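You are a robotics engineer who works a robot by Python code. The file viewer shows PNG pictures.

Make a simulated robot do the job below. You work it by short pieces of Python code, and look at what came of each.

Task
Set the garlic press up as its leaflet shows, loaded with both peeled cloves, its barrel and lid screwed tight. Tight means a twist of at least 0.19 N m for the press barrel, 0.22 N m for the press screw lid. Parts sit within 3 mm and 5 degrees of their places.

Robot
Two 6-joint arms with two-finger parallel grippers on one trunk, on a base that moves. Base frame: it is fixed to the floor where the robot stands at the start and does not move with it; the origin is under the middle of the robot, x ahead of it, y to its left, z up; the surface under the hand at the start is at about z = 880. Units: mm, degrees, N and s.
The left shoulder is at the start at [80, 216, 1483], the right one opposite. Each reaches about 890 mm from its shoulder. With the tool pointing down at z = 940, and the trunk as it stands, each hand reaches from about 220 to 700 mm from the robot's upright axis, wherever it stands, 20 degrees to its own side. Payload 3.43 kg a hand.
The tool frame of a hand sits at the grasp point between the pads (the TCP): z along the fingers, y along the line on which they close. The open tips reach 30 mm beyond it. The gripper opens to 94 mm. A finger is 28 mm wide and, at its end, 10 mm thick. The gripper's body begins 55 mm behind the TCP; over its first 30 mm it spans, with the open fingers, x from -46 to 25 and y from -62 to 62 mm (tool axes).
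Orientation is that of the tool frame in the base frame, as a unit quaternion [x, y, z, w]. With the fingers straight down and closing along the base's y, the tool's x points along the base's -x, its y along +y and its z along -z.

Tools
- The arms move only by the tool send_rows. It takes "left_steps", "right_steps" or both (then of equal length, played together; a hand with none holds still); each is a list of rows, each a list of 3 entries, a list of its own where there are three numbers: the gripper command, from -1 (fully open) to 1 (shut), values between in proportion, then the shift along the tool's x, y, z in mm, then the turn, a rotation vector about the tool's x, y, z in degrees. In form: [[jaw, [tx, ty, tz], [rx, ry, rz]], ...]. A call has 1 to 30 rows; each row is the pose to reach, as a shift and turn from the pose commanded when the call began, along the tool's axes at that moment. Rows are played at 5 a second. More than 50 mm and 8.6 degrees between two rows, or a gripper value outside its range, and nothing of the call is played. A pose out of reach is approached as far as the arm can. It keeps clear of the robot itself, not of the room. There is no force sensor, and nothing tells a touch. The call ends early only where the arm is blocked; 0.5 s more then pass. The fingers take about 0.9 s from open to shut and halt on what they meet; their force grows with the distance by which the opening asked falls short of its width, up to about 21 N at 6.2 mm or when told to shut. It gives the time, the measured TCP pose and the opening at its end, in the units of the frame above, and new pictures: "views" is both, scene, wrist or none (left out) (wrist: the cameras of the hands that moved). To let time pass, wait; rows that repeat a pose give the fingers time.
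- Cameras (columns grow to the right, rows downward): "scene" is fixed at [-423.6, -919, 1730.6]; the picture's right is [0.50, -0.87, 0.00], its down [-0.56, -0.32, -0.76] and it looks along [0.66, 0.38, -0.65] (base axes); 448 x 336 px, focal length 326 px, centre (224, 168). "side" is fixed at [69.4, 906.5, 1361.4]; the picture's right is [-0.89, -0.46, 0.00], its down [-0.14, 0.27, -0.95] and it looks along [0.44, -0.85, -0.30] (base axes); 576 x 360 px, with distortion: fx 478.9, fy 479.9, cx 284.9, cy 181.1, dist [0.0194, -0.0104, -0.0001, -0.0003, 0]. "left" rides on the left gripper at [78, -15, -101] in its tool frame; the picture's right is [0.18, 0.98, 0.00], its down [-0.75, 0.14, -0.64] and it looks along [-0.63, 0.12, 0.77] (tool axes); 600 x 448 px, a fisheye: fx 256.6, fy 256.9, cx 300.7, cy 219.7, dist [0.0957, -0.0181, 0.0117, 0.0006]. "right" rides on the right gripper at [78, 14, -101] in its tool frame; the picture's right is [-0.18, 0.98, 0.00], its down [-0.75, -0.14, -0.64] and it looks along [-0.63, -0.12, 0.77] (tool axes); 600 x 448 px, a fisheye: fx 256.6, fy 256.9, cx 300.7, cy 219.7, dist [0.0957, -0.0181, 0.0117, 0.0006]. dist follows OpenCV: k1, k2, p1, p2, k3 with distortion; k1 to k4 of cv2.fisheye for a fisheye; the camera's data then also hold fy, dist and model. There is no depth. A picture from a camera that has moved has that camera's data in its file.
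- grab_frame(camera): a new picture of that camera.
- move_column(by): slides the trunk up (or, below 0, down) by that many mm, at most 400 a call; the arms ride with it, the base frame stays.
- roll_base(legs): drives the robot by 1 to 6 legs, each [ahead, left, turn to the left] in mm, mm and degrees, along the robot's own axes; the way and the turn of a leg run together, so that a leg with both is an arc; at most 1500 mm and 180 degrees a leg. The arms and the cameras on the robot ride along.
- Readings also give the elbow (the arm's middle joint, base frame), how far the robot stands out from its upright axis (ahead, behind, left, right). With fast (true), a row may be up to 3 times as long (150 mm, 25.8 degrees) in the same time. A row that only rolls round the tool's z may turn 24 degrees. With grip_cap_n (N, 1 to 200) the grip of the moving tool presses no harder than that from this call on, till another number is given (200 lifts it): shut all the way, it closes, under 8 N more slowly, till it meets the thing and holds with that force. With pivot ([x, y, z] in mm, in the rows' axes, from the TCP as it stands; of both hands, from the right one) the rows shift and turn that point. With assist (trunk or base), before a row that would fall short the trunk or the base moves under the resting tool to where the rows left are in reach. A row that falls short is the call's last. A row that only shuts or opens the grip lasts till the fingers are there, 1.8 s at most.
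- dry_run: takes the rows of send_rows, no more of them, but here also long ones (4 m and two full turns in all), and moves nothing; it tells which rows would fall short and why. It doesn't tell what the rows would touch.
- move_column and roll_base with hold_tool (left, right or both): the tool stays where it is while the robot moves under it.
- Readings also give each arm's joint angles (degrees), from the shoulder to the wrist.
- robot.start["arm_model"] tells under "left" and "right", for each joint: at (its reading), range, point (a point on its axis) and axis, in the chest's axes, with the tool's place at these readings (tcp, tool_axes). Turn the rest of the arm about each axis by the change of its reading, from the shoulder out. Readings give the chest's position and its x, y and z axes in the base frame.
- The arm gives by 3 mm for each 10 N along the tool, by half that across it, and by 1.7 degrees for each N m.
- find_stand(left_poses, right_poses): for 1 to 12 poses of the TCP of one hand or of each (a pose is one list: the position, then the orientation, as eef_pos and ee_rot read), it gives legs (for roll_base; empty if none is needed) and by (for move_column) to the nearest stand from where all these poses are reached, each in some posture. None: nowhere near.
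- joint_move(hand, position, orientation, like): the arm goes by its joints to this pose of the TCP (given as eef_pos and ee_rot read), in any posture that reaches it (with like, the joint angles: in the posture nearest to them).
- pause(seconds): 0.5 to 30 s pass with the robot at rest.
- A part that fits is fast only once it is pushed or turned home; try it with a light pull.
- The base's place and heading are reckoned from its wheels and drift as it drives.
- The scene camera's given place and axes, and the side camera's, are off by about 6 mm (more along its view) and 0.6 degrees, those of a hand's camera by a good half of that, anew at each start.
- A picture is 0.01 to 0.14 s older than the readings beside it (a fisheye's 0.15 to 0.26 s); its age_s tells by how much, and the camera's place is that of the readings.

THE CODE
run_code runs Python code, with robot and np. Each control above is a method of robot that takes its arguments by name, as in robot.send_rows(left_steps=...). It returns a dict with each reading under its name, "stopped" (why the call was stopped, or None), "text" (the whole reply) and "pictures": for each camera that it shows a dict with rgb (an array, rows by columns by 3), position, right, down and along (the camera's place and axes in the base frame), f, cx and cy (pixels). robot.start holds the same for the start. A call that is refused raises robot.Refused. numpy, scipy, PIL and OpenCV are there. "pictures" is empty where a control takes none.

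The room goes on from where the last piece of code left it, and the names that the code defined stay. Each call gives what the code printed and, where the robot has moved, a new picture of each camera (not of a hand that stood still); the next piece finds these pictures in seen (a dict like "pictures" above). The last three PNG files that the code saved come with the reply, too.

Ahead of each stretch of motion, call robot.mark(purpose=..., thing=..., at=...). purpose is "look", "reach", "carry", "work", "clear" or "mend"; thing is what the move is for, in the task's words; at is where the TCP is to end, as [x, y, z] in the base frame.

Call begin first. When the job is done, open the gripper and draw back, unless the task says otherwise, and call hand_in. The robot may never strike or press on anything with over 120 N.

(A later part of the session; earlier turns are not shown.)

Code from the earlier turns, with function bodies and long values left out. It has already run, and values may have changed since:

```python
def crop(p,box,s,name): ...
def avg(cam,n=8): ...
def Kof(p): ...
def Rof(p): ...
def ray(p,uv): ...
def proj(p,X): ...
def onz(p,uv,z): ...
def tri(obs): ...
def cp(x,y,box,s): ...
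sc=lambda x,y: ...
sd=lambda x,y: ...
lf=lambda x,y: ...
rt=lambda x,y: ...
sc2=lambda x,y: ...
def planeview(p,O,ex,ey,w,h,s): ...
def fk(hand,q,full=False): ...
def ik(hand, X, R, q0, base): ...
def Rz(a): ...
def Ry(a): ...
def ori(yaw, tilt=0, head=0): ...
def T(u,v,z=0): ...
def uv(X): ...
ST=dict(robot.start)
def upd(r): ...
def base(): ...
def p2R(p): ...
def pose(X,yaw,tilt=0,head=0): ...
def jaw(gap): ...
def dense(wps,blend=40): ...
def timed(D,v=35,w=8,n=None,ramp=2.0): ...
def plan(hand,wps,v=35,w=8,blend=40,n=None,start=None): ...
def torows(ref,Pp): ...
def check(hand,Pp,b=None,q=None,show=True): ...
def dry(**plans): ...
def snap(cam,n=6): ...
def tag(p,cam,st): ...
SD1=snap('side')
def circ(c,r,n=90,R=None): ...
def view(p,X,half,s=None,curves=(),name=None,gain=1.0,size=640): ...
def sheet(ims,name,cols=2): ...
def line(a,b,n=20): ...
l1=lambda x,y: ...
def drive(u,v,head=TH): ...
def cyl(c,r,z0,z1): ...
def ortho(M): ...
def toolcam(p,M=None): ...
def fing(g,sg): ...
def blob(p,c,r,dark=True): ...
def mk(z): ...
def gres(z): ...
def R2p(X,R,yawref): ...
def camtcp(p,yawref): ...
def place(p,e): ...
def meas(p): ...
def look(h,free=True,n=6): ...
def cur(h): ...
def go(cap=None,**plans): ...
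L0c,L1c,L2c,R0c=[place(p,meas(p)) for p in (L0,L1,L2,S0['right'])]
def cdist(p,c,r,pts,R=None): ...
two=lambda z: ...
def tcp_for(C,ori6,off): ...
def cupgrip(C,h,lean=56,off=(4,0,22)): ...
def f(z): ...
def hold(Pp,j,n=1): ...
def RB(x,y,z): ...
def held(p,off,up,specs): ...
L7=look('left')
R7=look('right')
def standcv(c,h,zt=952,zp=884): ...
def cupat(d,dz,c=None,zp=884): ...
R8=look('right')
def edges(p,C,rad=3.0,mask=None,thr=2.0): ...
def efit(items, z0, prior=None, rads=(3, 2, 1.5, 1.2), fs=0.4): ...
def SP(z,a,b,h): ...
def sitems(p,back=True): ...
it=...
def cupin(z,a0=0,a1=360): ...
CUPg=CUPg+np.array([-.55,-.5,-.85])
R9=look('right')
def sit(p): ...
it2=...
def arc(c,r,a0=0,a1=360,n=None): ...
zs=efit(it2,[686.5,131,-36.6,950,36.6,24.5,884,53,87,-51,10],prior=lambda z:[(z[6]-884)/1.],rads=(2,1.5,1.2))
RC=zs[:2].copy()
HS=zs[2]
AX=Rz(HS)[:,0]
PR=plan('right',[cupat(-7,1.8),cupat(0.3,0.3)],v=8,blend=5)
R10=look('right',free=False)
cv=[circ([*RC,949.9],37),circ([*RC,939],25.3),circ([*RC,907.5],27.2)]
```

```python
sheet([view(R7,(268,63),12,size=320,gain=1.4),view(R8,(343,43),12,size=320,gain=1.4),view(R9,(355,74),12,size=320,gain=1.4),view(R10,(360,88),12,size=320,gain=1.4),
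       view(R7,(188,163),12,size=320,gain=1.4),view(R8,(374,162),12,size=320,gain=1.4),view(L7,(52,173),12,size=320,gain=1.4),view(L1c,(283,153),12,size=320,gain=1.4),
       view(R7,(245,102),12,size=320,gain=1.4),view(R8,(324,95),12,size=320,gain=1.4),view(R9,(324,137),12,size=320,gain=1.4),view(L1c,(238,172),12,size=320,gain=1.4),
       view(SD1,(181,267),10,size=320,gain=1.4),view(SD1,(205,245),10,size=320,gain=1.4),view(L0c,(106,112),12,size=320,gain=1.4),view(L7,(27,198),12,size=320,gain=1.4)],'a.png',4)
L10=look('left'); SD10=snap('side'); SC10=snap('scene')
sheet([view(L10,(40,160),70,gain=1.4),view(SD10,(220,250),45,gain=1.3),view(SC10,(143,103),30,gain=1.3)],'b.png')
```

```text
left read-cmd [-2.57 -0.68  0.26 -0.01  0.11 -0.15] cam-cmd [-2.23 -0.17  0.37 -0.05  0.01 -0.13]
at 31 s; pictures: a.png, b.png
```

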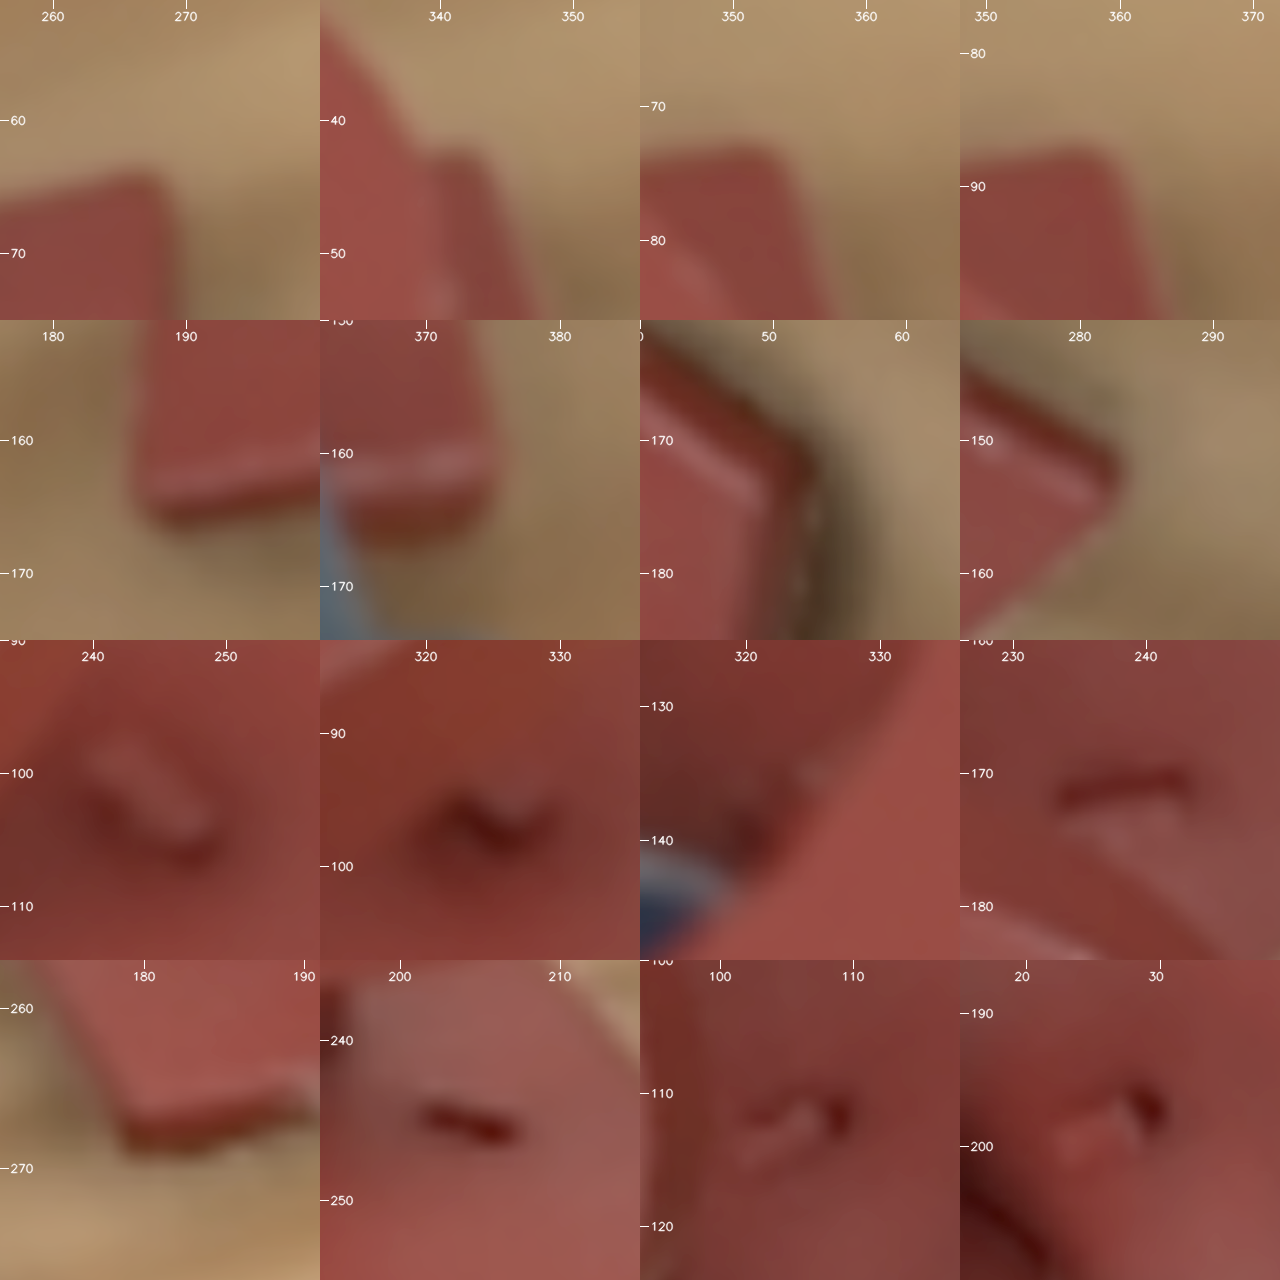

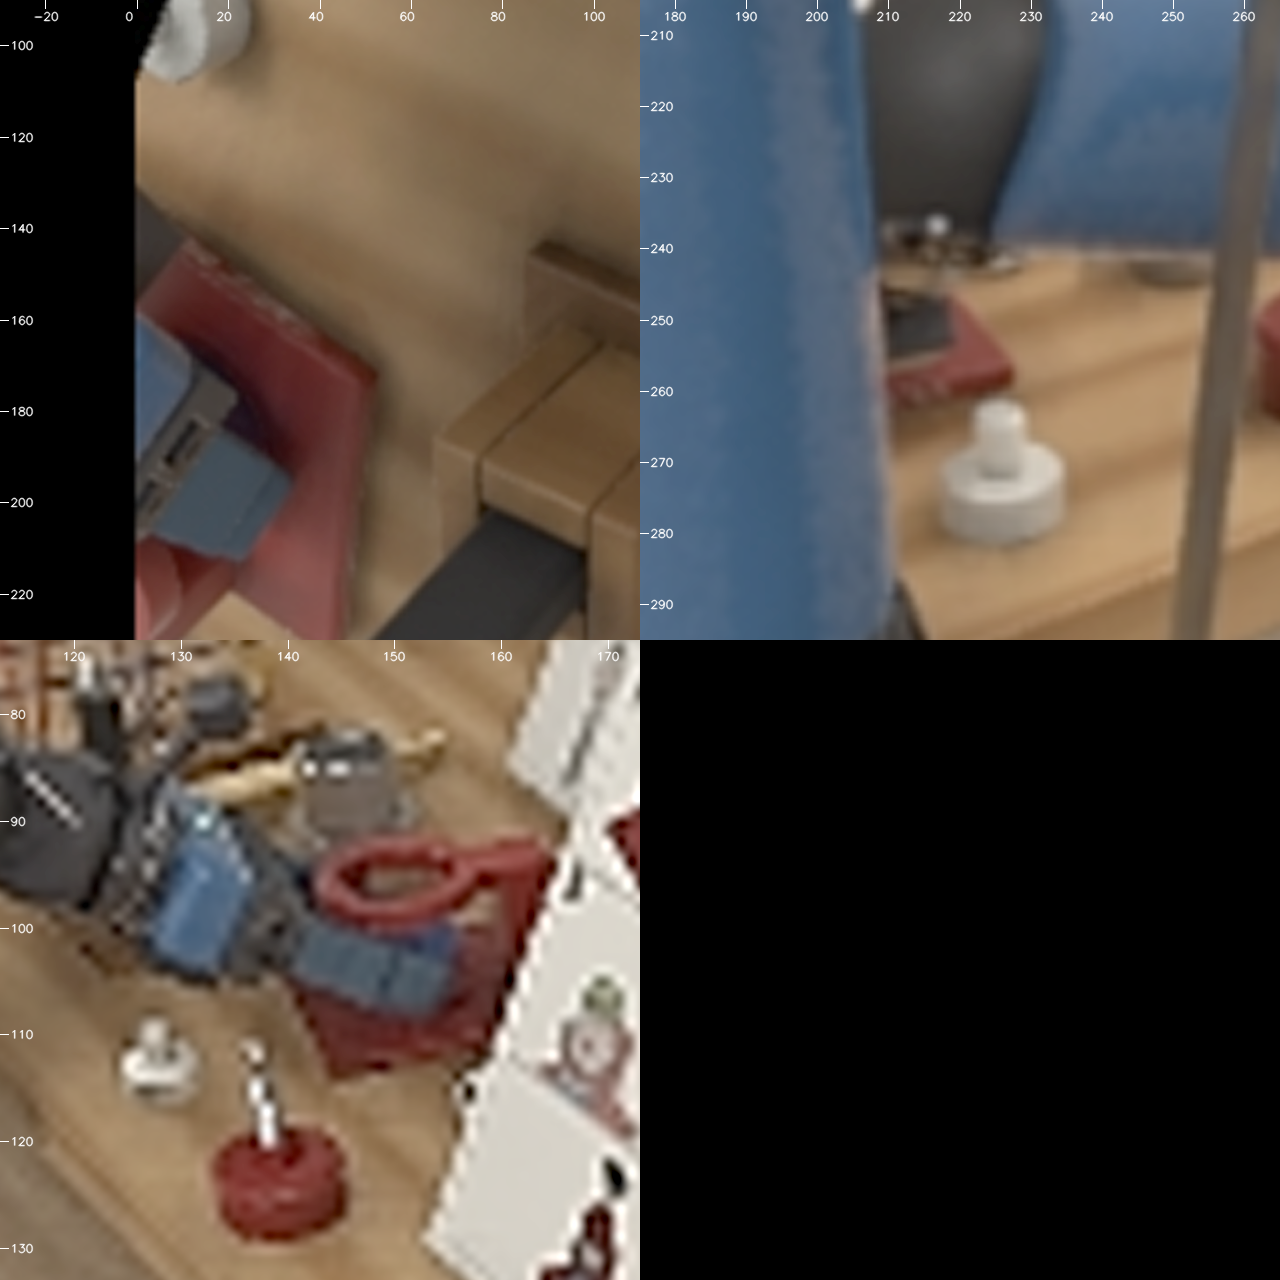

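```python
print('BR',tri([(R7,(268.6,63.6)),(R8,(344,42)),(R9,(353.8,72.6)),(R10,(359.3,86.8))]))
print('BR',tri([(R7,(268.6,63.6)),(R9,(353.8,72.6))]))
print('FL top',tri([(R7,(186,164)),(L10,(50.2,174))]),tri([(R7,(186,164)),(L7,(50.2,174))]),tri([(L0c,(138,91)),(L1c,(282.3,154.5))]))
print('FR top',tri([(R8,(375.3,161.5)),(R7,(273.3,147))]))
X=onz(L10,(50.2,174),888); print([ (h,proj(L10,X-[0,0,h])) for h in(6,8,10)])
X=onz(R8,(375.3,161.5),888); print([ (h,proj(R8,X-[0,0,h])) for h in(6,8,10)])
def sit3(p): return [(p,lambda z:arc([z[0],z[1],z[2]],37,HS+35,HS+110),None),(p,lambda z:arc([z[0],z[1],z[2]],37,HS-70,HS-30),None),(p,lambda z:arc([z[0],z[1],z[2]],37,HS+150,HS+215),None),
   (p,lambda z:arc([z[0],z[1],z[2]-10.9],25.3,HS-30,HS+60),None),(p,lambda z:arc([z[0],z[1],z[2]-1],25.3,HS-30,HS+60),None)]
zr=efit(sit3(R10),[688,130,948])
cb=R10['e'][:3]+p2R(R10['e'])@CUPg; print('cup bottom',cb,'rel ring',Rz(-HS)@(cb-zr))
print('rib',[Rz(-HS)@(onz(p,a,891)-[*RC,0]) for p,a in [(R7,(239.5,99)),(R7,(246.5,105)),(R8,(326,96))]])
```

```text
BR (array([721.77,  37.81, 888.1 ]), array([0.73, 0.21, 0.21, 0.63]))
BR (array([721.79,  38.05, 887.9 ]), array([0.43, 0.43]))
FL top (array([679.44, 206.42, 884.79]), array([0.76, 0.76])) (array([680.37, 206.47, 884.34]), array([0.38, 0.38])) (array([680.55, 203.68, 886.41]), array([0.88, 0.88]))
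FR top (array([613.12, 119.14, 885.9 ]), array([0.17, 0.17]))
[(6, array([ 53.38, 171.42])), (8, array([ 54.43, 170.57])), (10, array([ 55.48, 169.73]))]
[(6, array([374.37, 165.28])), (8, array([374.08, 166.49])), (10, array([373.78, 167.68]))]
fit [688.26 129.27 949.29] n 72 med 0.2
cup bottom [686.63 132.05 890.02] rel ring [ -2.96   1.26 -59.27]
rib [array([ 24.25, -15.21, 891.  ]), array([ 11.48, -24.5 , 891.  ]), array([ 11.54, -26.22, 891.  ])]
at 31 s; pictures: none, as the robot has not moved
```

```python
e=R10['e'].copy(); tg=cur('right'); tg[:3]=e[:3]+np.r_[(zr-cb)[:2],-0.9]; print(tg-cur('right'))
go(right=plan('right',[tg],n=3))
R11=look('right',free=False)
zr=efit(sit3(R11),zr)
cb=R11['e'][:3]+p2R(R11['e'])@CUPg; print('cup bottom',cb,'rel ring',Rz(-HS)@(cb-zr))
cv=[circ(zr,37),circ(zr-[0,0,10.9],25.3),circ(zr-[0,0,37.5],27.2)]
sheet([view(R11,[290,165],115,curves=cv,gain=1.4),view(R11,[290,165],115,gain=1.4)],'a.png')
```

```text
[ 0.08 -1.08  4.59  0.    0.    0.  ]
right at [671.4  143.3  921.2  143.13 -33.42 -45.19] err [-0.62  2.34  0.42 -0.33 -0.09 -0.2 ] gap 53.6 t 31.8 chest z 1483.3 q [-27.1, -0.6, 0.0, 82.0, -50.0, -44.7, -114.2]
right read-cmd [-0.62  2.34  0.42 -0.33 -0.09 -0.2 ] cam-cmd [-0.41  3.61  0.75 -0.35 -0.23 -0.34]
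fit [688.85 130.01 948.75] n 71 med 0.18
cup bottom [687.63 132.41 889.58] rel ring [ -2.41   1.19 -59.17]
at 32 s; pictures: scene, side, a.png
```

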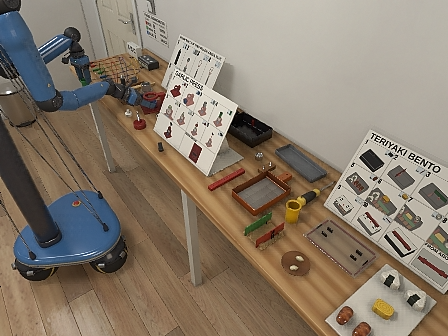

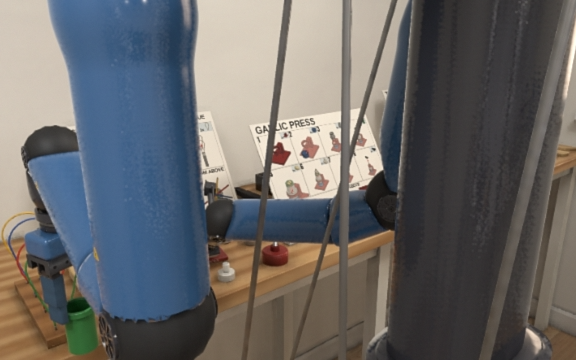

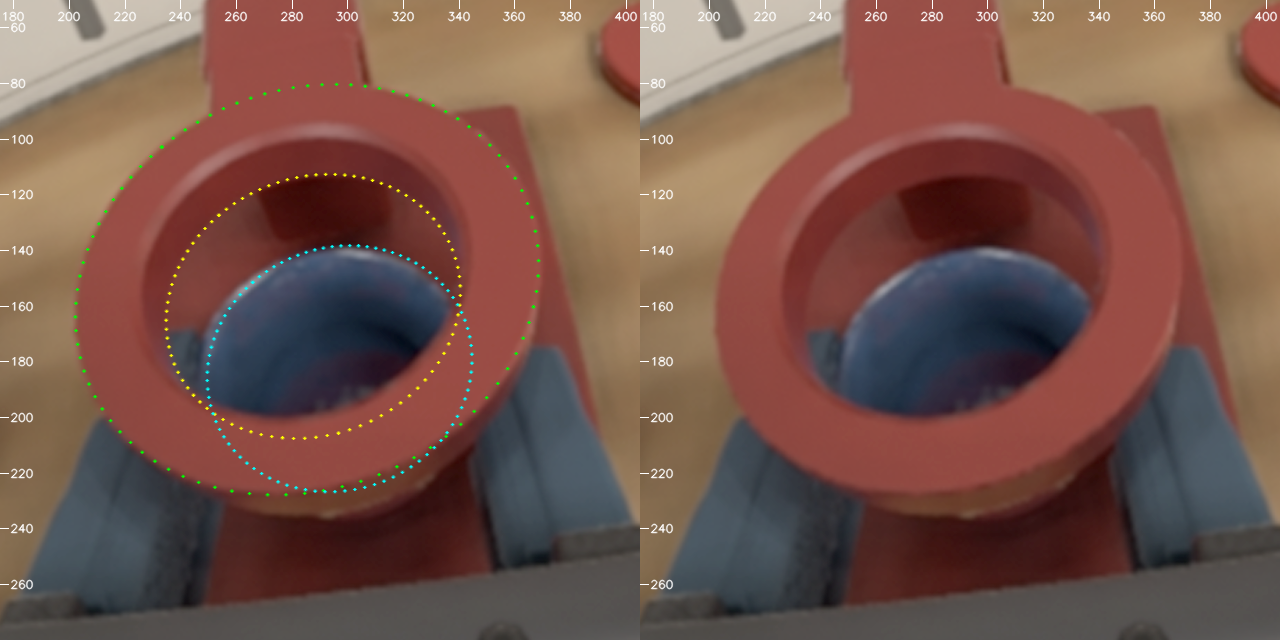

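```python
B0=np.array([781.5,237.5])
def barcv(z): return [circ([z[0],z[1],z[2]],z[3]),circ([z[0],z[1],z[4]],z[5]),circ([z[0],z[1],z[4]],z[3]),circ([z[0],z[1],878.5],z[6])]
zb=[781.5,237.5,947,24.5,908,33,24.5]
sheet([view(p,[*B0,915],h,curves=barcv(zb) if k else [],gain=1.3) for p,h in[(R8,56),(R11,62)] for k in(0,1)],'a.png')
sheet([view(p,[*B0,915],h,curves=barcv(zb) if k else [],gain=1.3) for p,h in[(R7,42),(L7,42)] for k in(0,1)],'b.png')
```

```text
at 32 s; pictures: a.png, b.png
```

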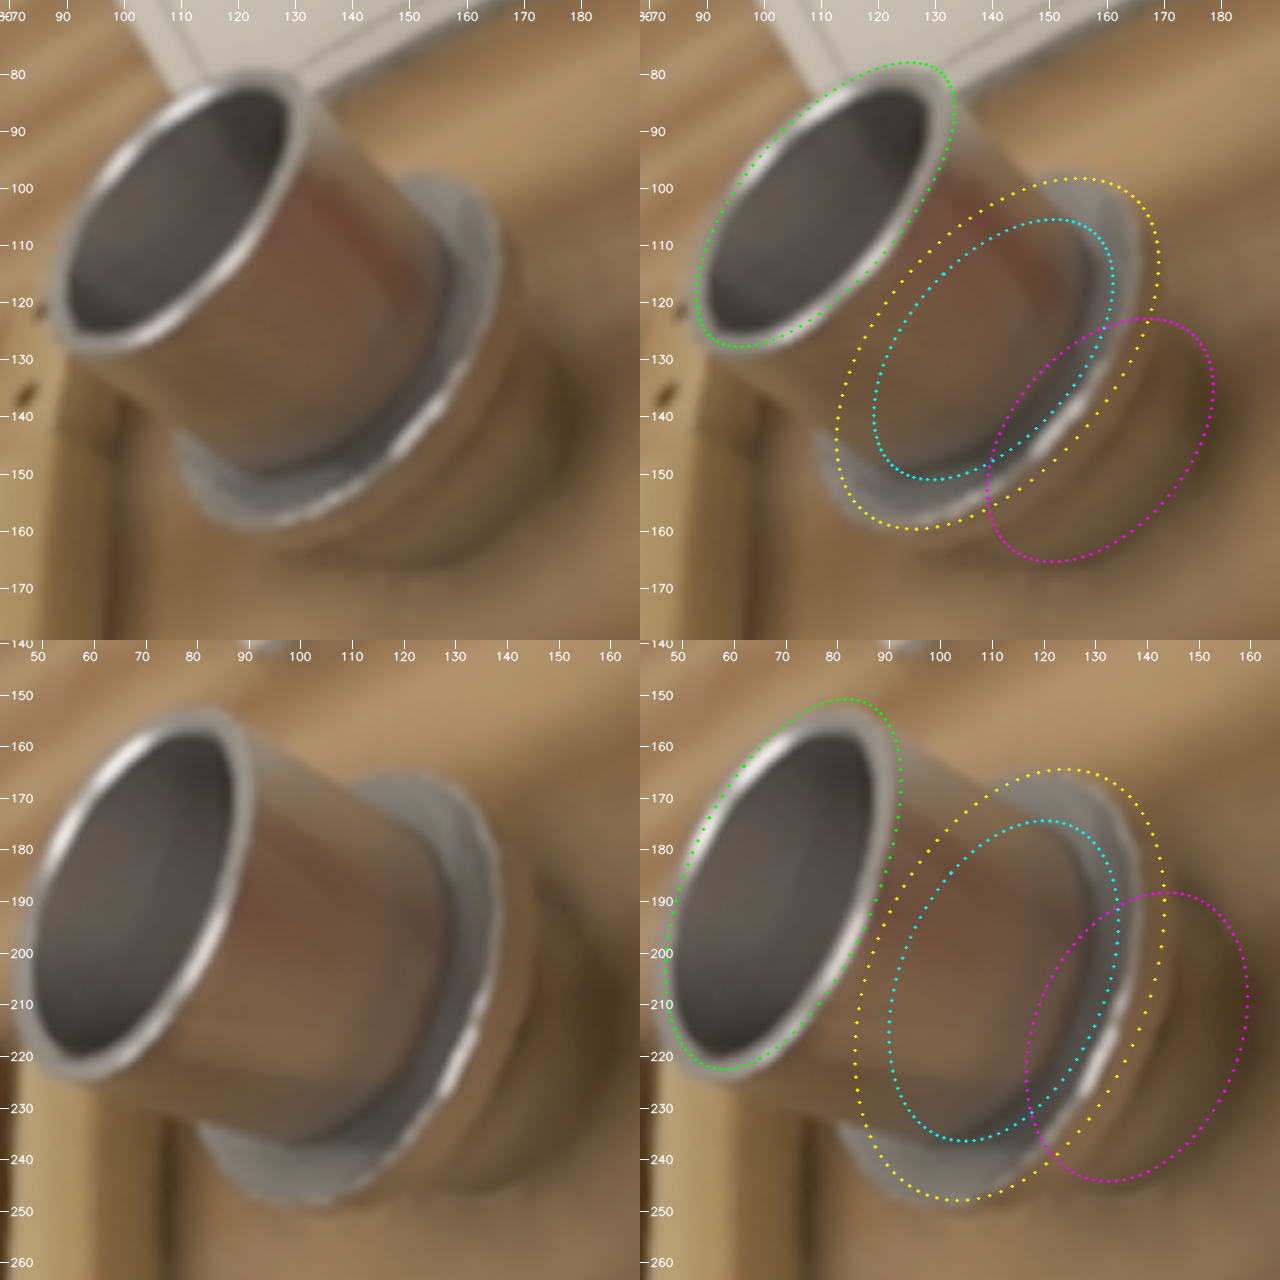

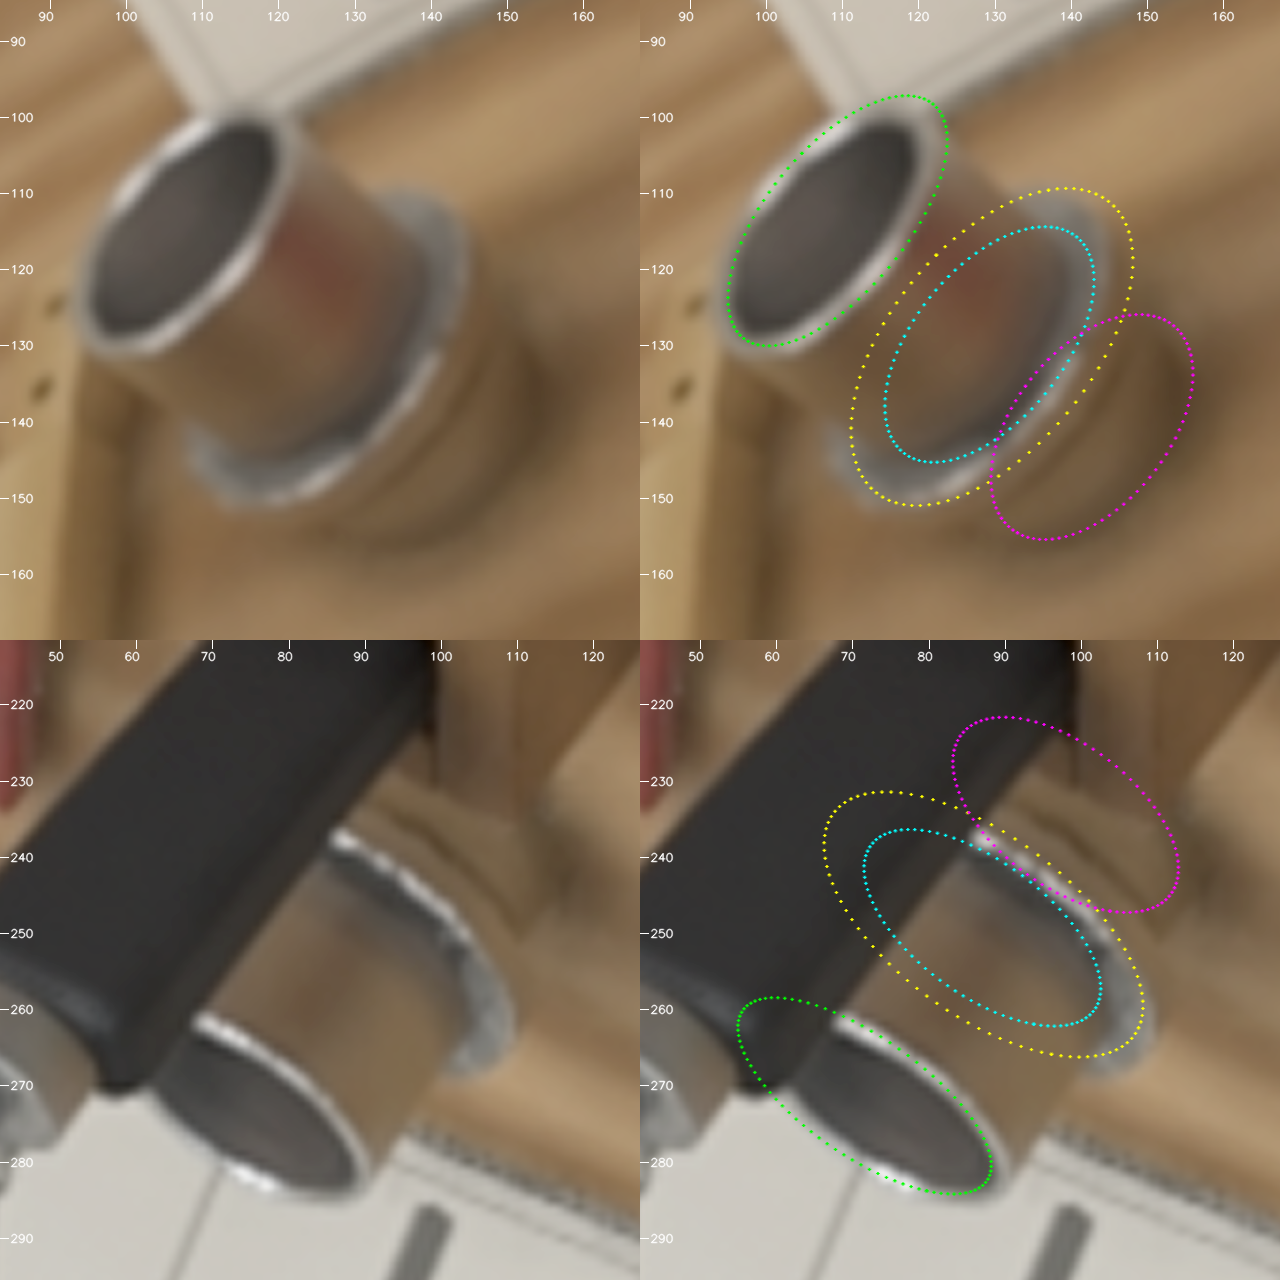

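```python
e=cur('right'); e[:3]=R11['e'][:3]
robot.mark(purpose='clear',thing='catch cup',at=(e[:3]-AX*50).tolist())
go(right=np.array([np.r_[e,jaw(60)],np.r_[e,jaw(68)],np.r_[e,jaw(68)]]))
print(ST['right_finger_gap'])
w1=e+np.r_[-AX*52+[0,0,6],0,0,0]
w2=pose(np.r_[(e[:3]-AX*45)[:2],1000],144,38,HS)
w3=pose([750,215,1015],148,5,HS)
w4=pose([781.5,239.5,1000],150)
PR=plan('right',[w1,w2,np.r_[w3,jaw(74)],w4],v=28,blend=[22,40,30]); check('right',PR)
robot.mark(purpose='reach',thing='press barrel',at=[781.5,239.5,946])
go(right=PR)
R12=look('right')
cv=[circ(zr,37),circ(zr-[0,0,10.9],25.3),circ(zr-[0,0,37.5],27.2)]
L12=look('left')
sheet([view(R12,[781.5,239.5,920],65,curves=barcv([781.5,239.5,946,24.5,912,33,24.5]),gain=1.3),view(R12,zr-[0,0,30],65,curves=cv,gain=1.4),view(L12,[30,190],60,curves=cv+[circ([zr[0],zr[1],888],25)],gain=1.4)],'a.png')
```

```text
right at [672.7  143.8  922.3  143.21 -33.33 -44.7 ] err [ 1.2  -0.13  0.93 -0.25  0.01  0.3 ] gap 68.3 t 32.7 chest z 1482.1 q [-27.4, -0.4, 0.0, 82.1, -49.1, -45.5, -115.1]
68.3
right 12 rows; ik err 0.0 least margin (np.float64(18.8), 8, array([ -24.18,   27.65,    0.  ,   75.64,   -5.39,  -96.22, -147.67])) end [ -25.12   42.22    0.     48.33    0.    -90.57 -148.26]
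right at [ 780.2   238.4  1000.4   149.73    0.2     0.3 ] err [-1.3  -1.1   0.4  -0.27  0.2   0.3 ] gap 73.3 t 35.5 chest z 1482.1 q [-25.1, 42.2, 0.0, 48.5, 0.1, -91.0, -148.1]
right read-cmd [-1.3  -1.1   0.4  -0.27  0.2   0.3 ] cam-cmd [-1.01  1.03  1.7  -0.23  0.18  0.32]
left read-cmd [ 0.73 -1.27 -0.4   0.12  0.08  0.04] cam-cmd [ 1.21 -0.72 -0.1   0.1  -0.05  0.02]
at 36 s; pictures: scene, right, side, a.png
```

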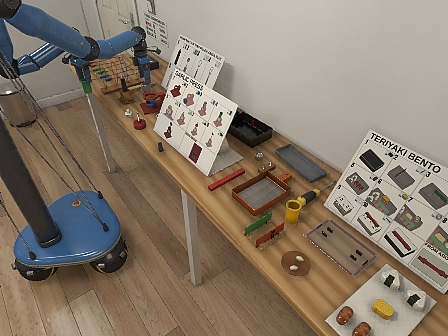

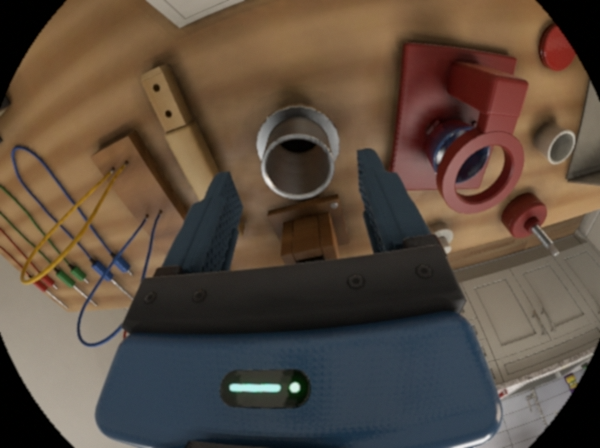

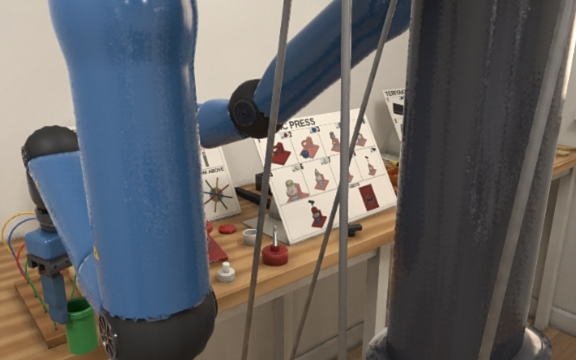

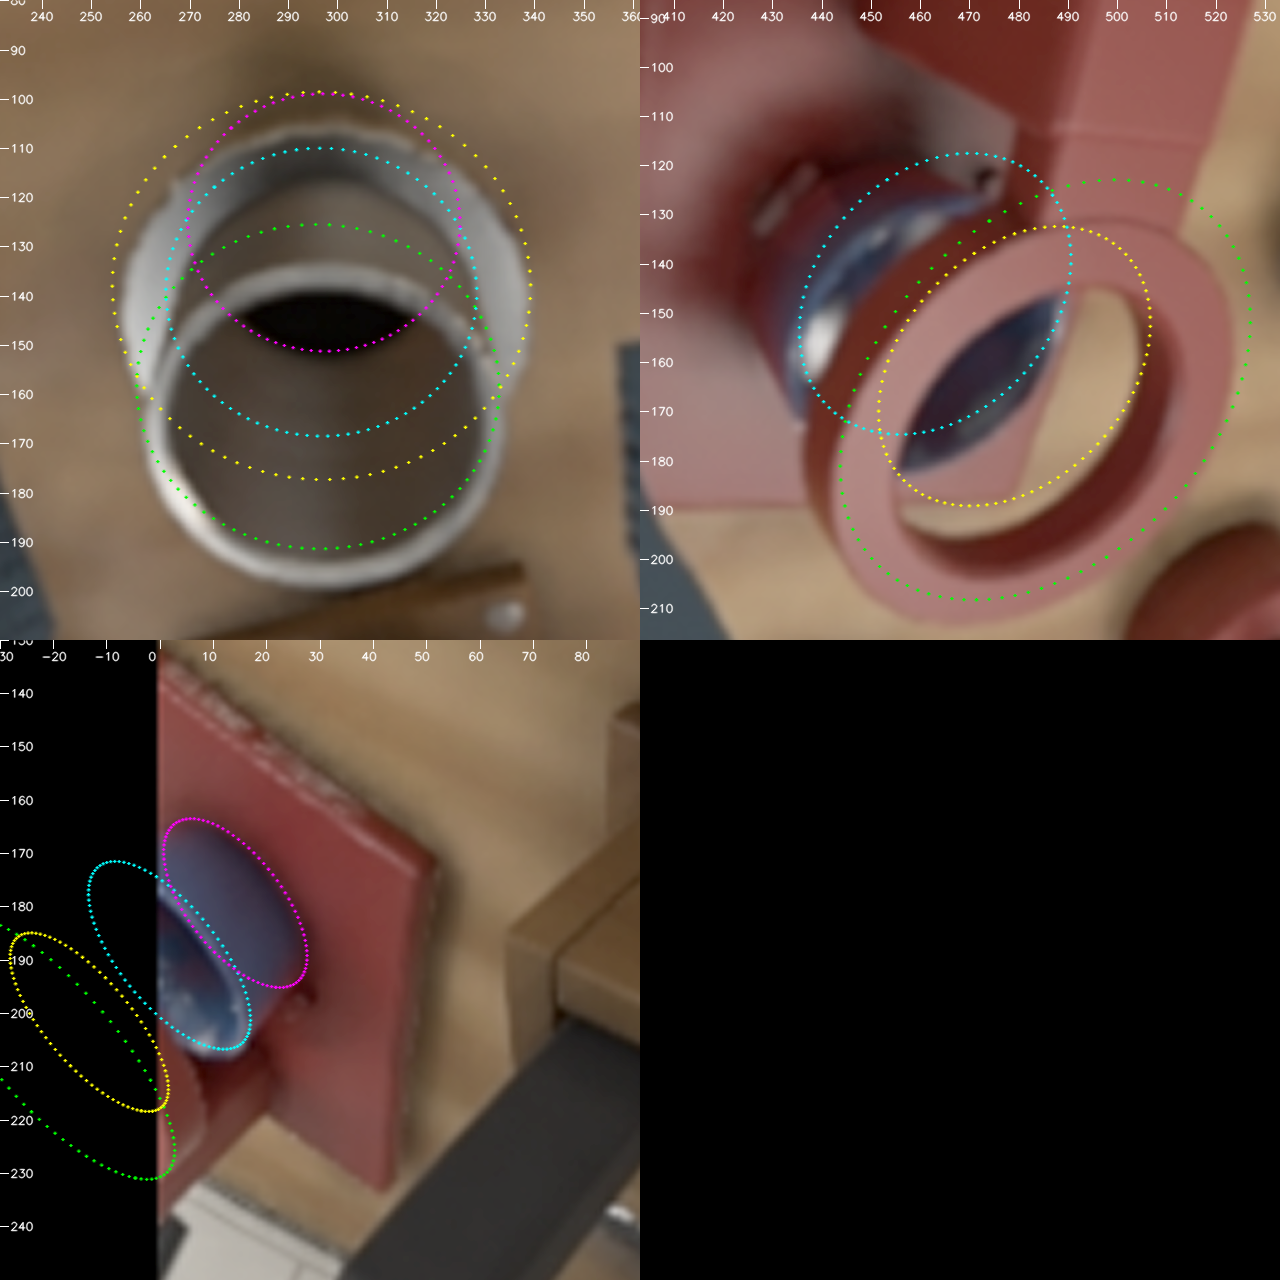

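```python
def A(c,r,a0,a1): return arc(c,r,HS+a0,HS+a1)
zr12=efit([(R12,lambda z:A(z,37,-120,-35),None),(R12,lambda z:A(z,37,100,230),None),(R12,lambda z:A(z-[0,0,10.9],25.3,-170,-60),None),(R12,lambda z:A(z-[0,0,10.9],37,60,130),None)],np.r_[zr[:2]-AX[:2]*5.5,947],rads=(4,3,2,1.2))
zc12=efit([(R12,lambda z:A(z,27.2,0,120),None),(R12,lambda z:A(z,27.2,-170,-110),None)],zr12-[0,0,37.5],rads=(2,1.5,1.2),prior=lambda z:[(z[2]-zr12[2]+37.5)*.5])
zb=efit([(R12,lambda z:A(z[:3],z[3],-40,40),None),(R12,lambda z:A(z[:3],z[3],100,260),None),(R12,lambda z:A(z[:3]-[0,0,.5],z[4],0,360),None),(R12,lambda z:A([z[0],z[1],z[5]],z[6],-100,100),None)],[777,242.7,945,24.4,21.3,911,33],prior=lambda z:[(z[3]-24.4)*20],rads=(3,2,1.2))
sheet([view(R12,zr-[0,0,30],65,curves=[circ(zr12,37),circ(zr12-[0,0,10.9],25.3),circ(zc12,27.2)],gain=1.4),view(R12,[781.5,239.5,920],65,curves=[circ(zb[:3],zb[3]),circ(zb[:3],zb[4]),circ([zb[0],zb[1],zb[5]],zb[6])],gain=1.3)],'a.png')
print(zr12-zr,Rz(-HS)@(zc12-zr12))
pts={'BR':[721.8,38,888],'FL':[680,206,886],'BL':[789,125,887],'screwR':[645,274,886],'hole':[850,340,890]}
X=onz(R7,l1(324,407),886); print(X); pts['screwR']=X
X=onz(R7,l1(197,299),890); pts['hole']=X;print(X)
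sheet([view(p,pts[k],14,size=256,gain=1.3,curves=[np.array([pts[k]]*2)]) for k in pts for p in (R7,R8,R11,R12,L12)],'b.png',5)
```

```text
fit [683.69 133.52 948.43] n 79 med 0.27
fit [685.02 135.99 914.53] n 34 med 0.11
fit [778.51 240.9  950.99  24.4   21.01 914.28  31.93] n 159 med 0.36
[-5.16  3.51 -0.32] [ -0.4    2.77 -33.9 ]
[700.76 262.02 886.  ]
[881.59 308.21 890.  ]
at 36 s; pictures: a.png, b.png
```

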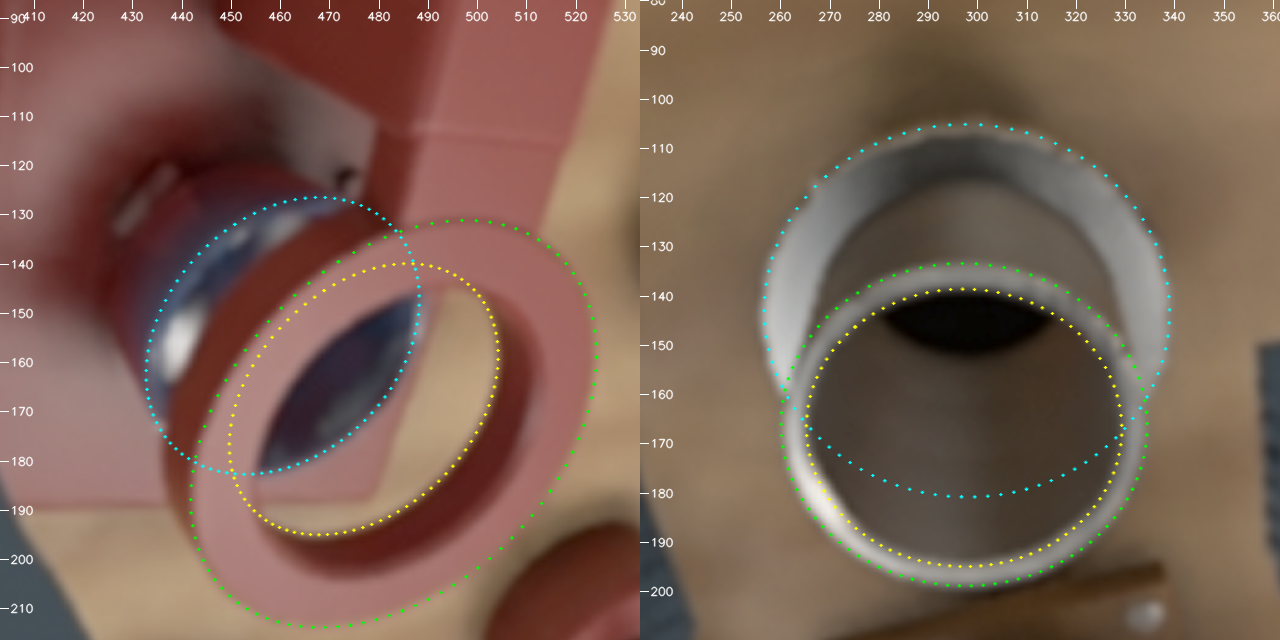

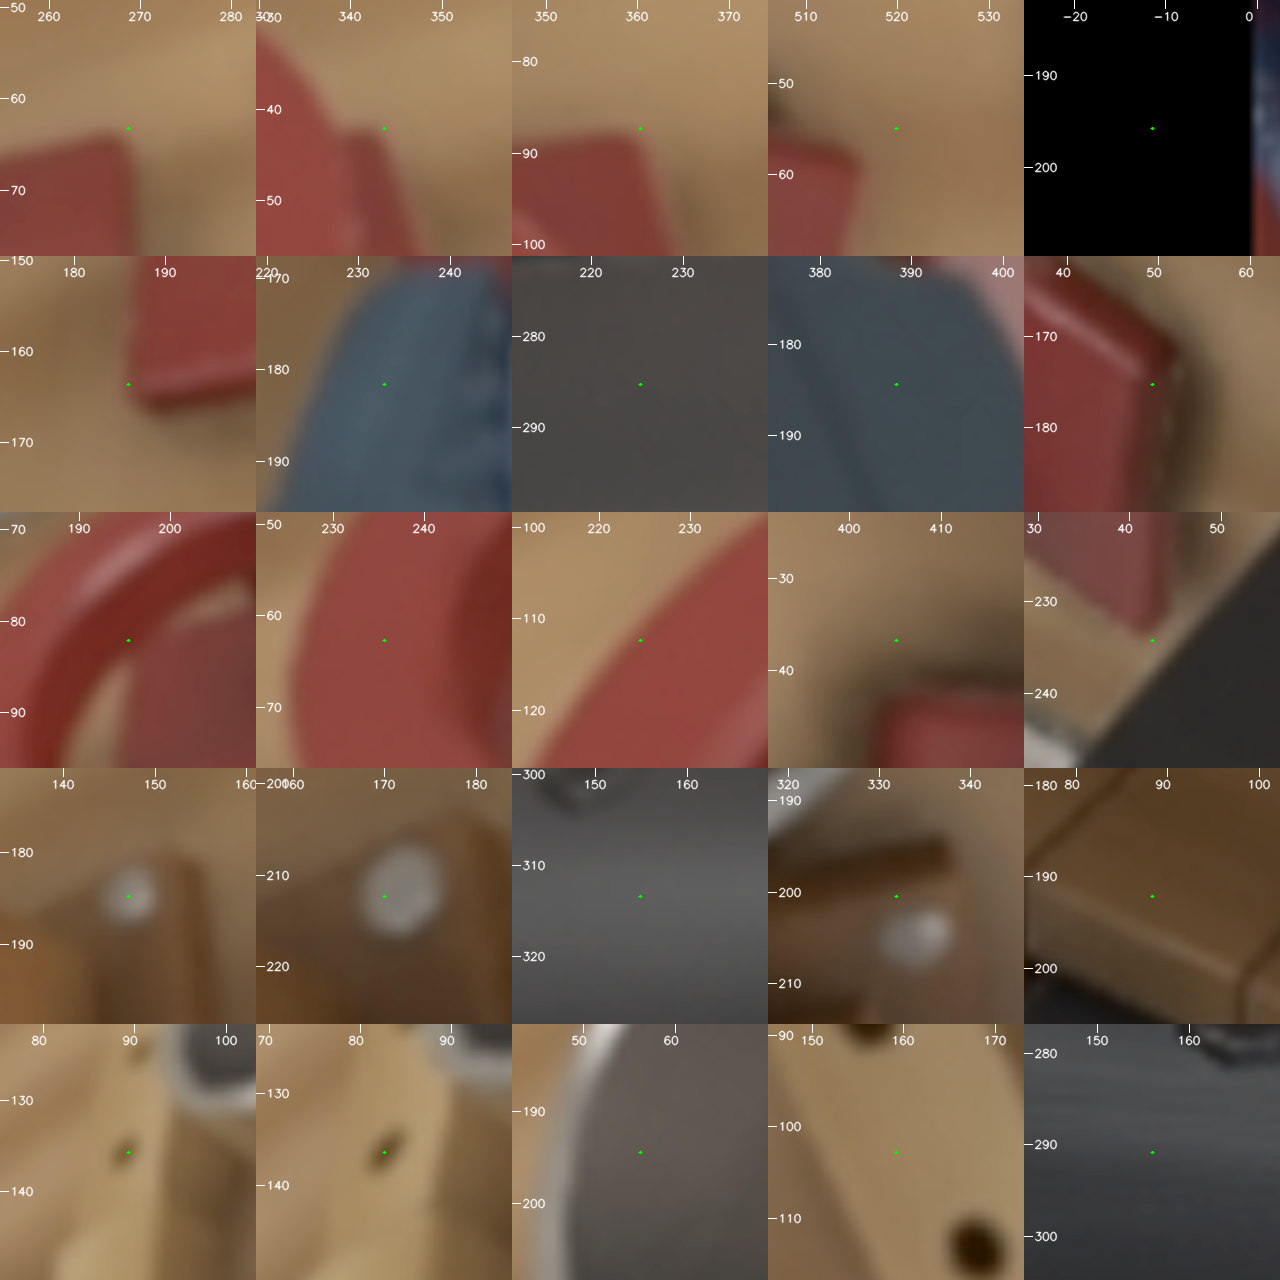

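```python
def bit(p,a): # a: bearing from barrel to camera
    return [(p,lambda z:arc(z[:3]-[0,0,.5],z[4],0,360),None),(p,lambda z:arc(z[:3]-[0,0,.3],z[3],a-70,a+70),None),(p,lambda z:arc([z[0],z[1],z[5]],z[6],a-100,a+100),None)]
def bear(p,c): d=p['position'][:2]-np.array(c[:2]); return np.degrees(np.arctan2(d[1],d[0]))
zb1=efit(sum([bit(p,bear(p,B0)) for p in (R7,R8,R9,R11)],[]),[781.3,239.5,946,24.7,21.5,912,33],rads=(2,1.5,1.2))
zb=efit([(R12,lambda z:A(z[:3],z[3],-40,40),None),(R12,lambda z:A(z[:3],z[3],100,260),None),(R12,lambda z:A(z[:3]-[0,0,.5],z[4],0,360),None),(R12,lambda z:A([z[0],z[1],z[5]],z[6],-100,100),None)],[777,242.7,946,25,21.5,911,33],prior=lambda z:[(z[2]-zb1[2]+.5)*10],rads=(2,1.5,1.2))
print(zb-zb1)
```

```text
fit [780.91 239.38 947.41  24.71  21.25 910.96  33.05] n 469 med 0.3
fit [776.83 242.4  946.91  25.07  21.59 909.06  32.8 ] n 160 med 0.39
[-4.07  3.02 -0.5   0.35  0.34 -1.9  -0.25]
at 36 s; pictures: none, as the robot has not moved
```

```python
g=pose([777.1,242.2,943.5],150)
PR=plan('right',[np.r_[g,jaw(68)]],v=18); check('right',PR)
go(right=hold(PR,1,1),cap=200)
R13=look('right',free=False)
def bfit(p,z0):
    return efit([(p,lambda z:A(z[:3]-[0,0,.3],z[3],-40,40),None),(p,lambda z:A(z[:3],z[3],140,220),None),(p,lambda z:A(z[:3]-[0,0,.5],z[4],0,360),None),(p,lambda z:A([z[0],z[1],z[5]],z[6],-50,50),None)],z0,prior=lambda z:[(z[3]-24.8)*20,(z[6]-33)*10],rads=(3,2,1.2))
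zb2=bfit(R13,zb); print(p2R(R13['e']).T@(zb2[:3]-R13['e'][:3]))
view(R13,[297,185],90,curves=[circ(zb2[:3],zb2[3]),circ(zb2[:3],zb2[4]),circ([zb2[0],zb2[1],zb2[5]],zb2[6])],gain=1.3,name='a.png');
```

```text
right 6 rows; ik err 0.0 least margin (np.float64(23.8), 0, array([ -25.16,   42.37,    0.  ,   47.47,    0.05,  -89.93, -148.16])) end [ -25.44   45.07    0.     32.56   -0.    -77.65 -147.94]
right at [778.5  241.9  946.   150.2   -0.23  -0.41] err [ 1.4  -0.3   2.5   0.2  -0.23 -0.41] gap 48.1 t 38.3 chest z 1482.2 q [-25.5, 44.5, 0.0, 34.1, -0.2, -78.3, -148.1]
right read-cmd [ 1.4  -0.3   2.5   0.2  -0.23 -0.41] cam-cmd [ 1.04  1.3   1.55  0.26 -0.17 -0.19]
fit [776.41 243.19 946.59  24.8   22.77 910.38  32.99] n 81 med 0.42
[-1.9   0.53 -1.07]
at 38 s; pictures: scene, right, side, a.png
```

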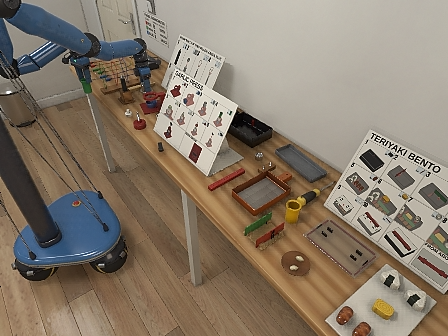

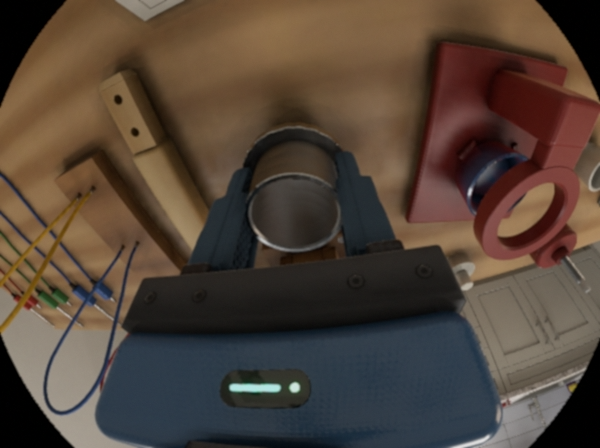

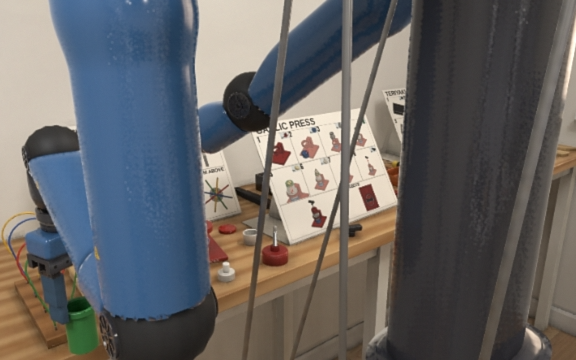

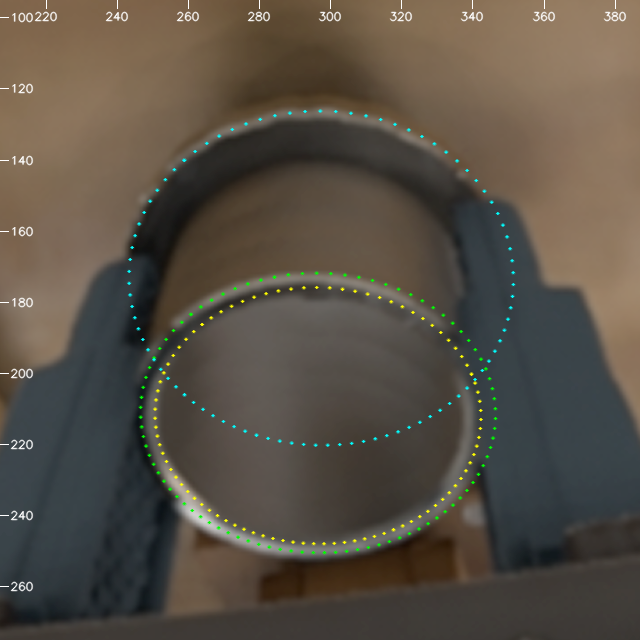

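```python
zr13=efit([(R13,lambda z:A(z,37,-120,-35),None),(R13,lambda z:A(z,37,100,230),None),(R13,lambda z:A(z-[0,0,10.9],25.3,-170,-60),None),(R13,lambda z:A(z-[0,0,10.9],37,60,130),None)],zr12,rads=(4,3,2,1.2))
BARo=np.array([-1.3,0,0.])
def over(c,z,yaw,off): return tcp_for([c[0],c[1],z],[yaw,0,0],off)
RC=(zr12[:2]+zr13[:2])/2
r0=cur('right')
tg=over(RC,1024,157,BARo)
PR=plan('right',[r0+[0,0,90,0,0,0],tg+[0,0,10,0,0,0],tg],v=26,blend=[38,14]); check('right',PR); print(PR[:,:3].round(0).tolist())
robot.mark(purpose='carry',thing='press barrel',at=[*RC,988])
go(right=PR)
R14=look('right'); L14=look('left')
cv=[circ([*RC,948.5],37),circ([*RC,948.5],25.3)]
sheet([view(R14,[297,150],100,curves=cv,gain=1.4),view(R14,[297,150],100,gain=1.4)],'a.png')
```

```text
fit [684.79 132.8  949.6 ] n 78 med 0.2
right 11 rows; ik err 0.0 least margin (np.float64(4.9), 9, array([ -13.31,   25.14,    0.  ,   83.26,   -0.  , -108.41, -167.06])) end [ -13.29   24.91    0.     82.47   -0.   -107.4  -167.1 ]
[[777.0, 242.0, 950.0], [777.0, 242.0, 969.0], [777.0, 242.0, 994.0], [774.0, 238.0, 1018.0], [761.0, 223.0, 1032.0], [745.0, 204.0, 1034.0], [729.0, 185.0, 1034.0], [713.0, 166.0, 1034.0], [697.0, 146.0, 1034.0], [686.0, 133.0, 1030.0], [685.0, 133.0, 1024.0]]
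right at [ 687.7   132.9  1025.    157.04   -0.11    0.02] err [ 2.26  0.25  1.    0.04 -0.11  0.02] gap 48.1 t 41.0 chest z 1482.2 q [-13.2, 25.1, 0.0, 82.3, -0.1, -107.4, -167.3]
right read-cmd [ 2.26  0.25  1.    0.04 -0.11  0.02] cam-cmd [ 1.38  1.59  0.67  0.17 -0.06  0.1 ]
left read-cmd [ 0.91 -0.94 -0.51  0.08  0.08  0.03] cam-cmd [ 1.48 -0.95  0.16 -0.07  0.07 -0.03]
at 41 s; pictures: scene, right, side, a.png
```

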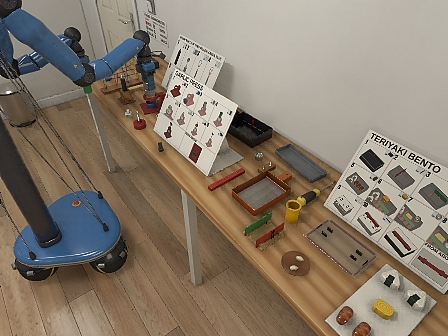

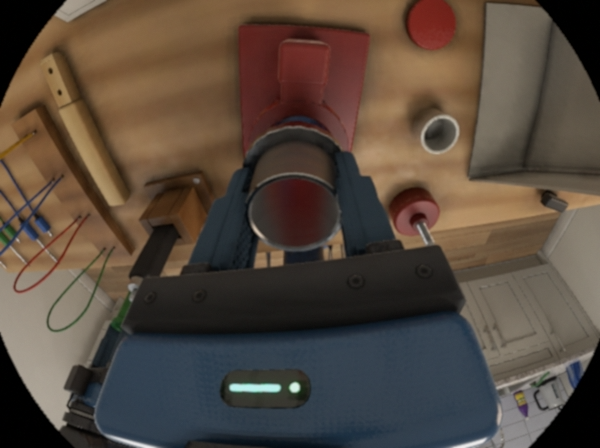

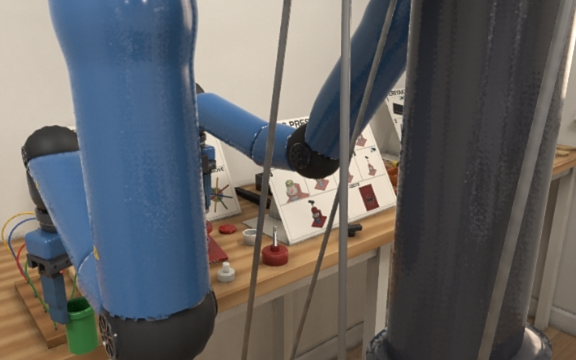

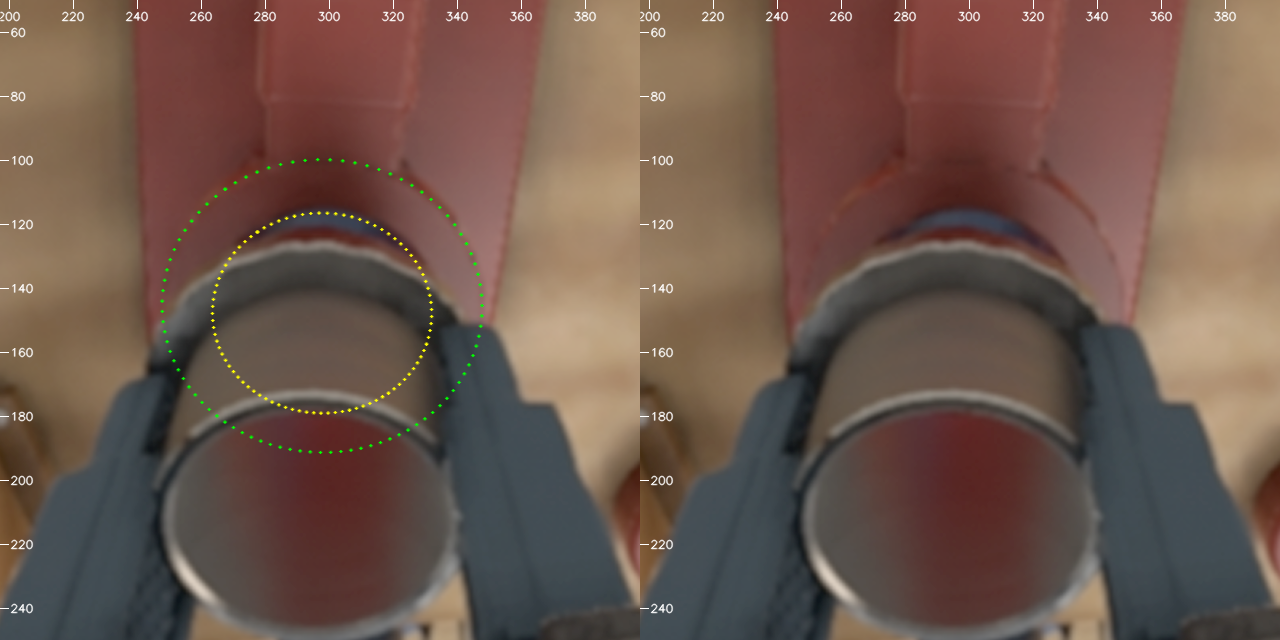

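```python
zr14=efit([(R14,lambda z:A([z[0],z[1],949],37,32,70),None),(R14,lambda z:A([z[0],z[1],949],37,-62,-28),None)],RC,rads=(2,1.5,1.2))
RC=zr14.copy()
tg=over(RC,1008,157,BARo)
go(right=plan('right',[tg],v=8))
R15=look('right',free=False)
cv=[circ([*RC,948.5],37),circ([*RC,948.5],25.3)]
sheet([view(R15,[297,150],100,curves=cv,gain=1.4)],'a.png',1)
```

```text
fit [684.02 133.18] n 13 med 0.46
right at [ 686.3   132.4  1007.9   157.04   -0.09    0.14] err [ 1.08 -0.28 -0.1   0.04 -0.09  0.14] gap 48.1 t 42.3 chest z 1482.2 q [-13.2, 24.5, 0.0, 80.4, -0.1, -104.9, -167.3]
right read-cmd [ 1.08 -0.28 -0.1   0.04 -0.09  0.14] cam-cmd [ 0.46  1.26 -0.4  -0.01 -0.01  0.09]
at 42 s; pictures: scene, right, side, a.png
```

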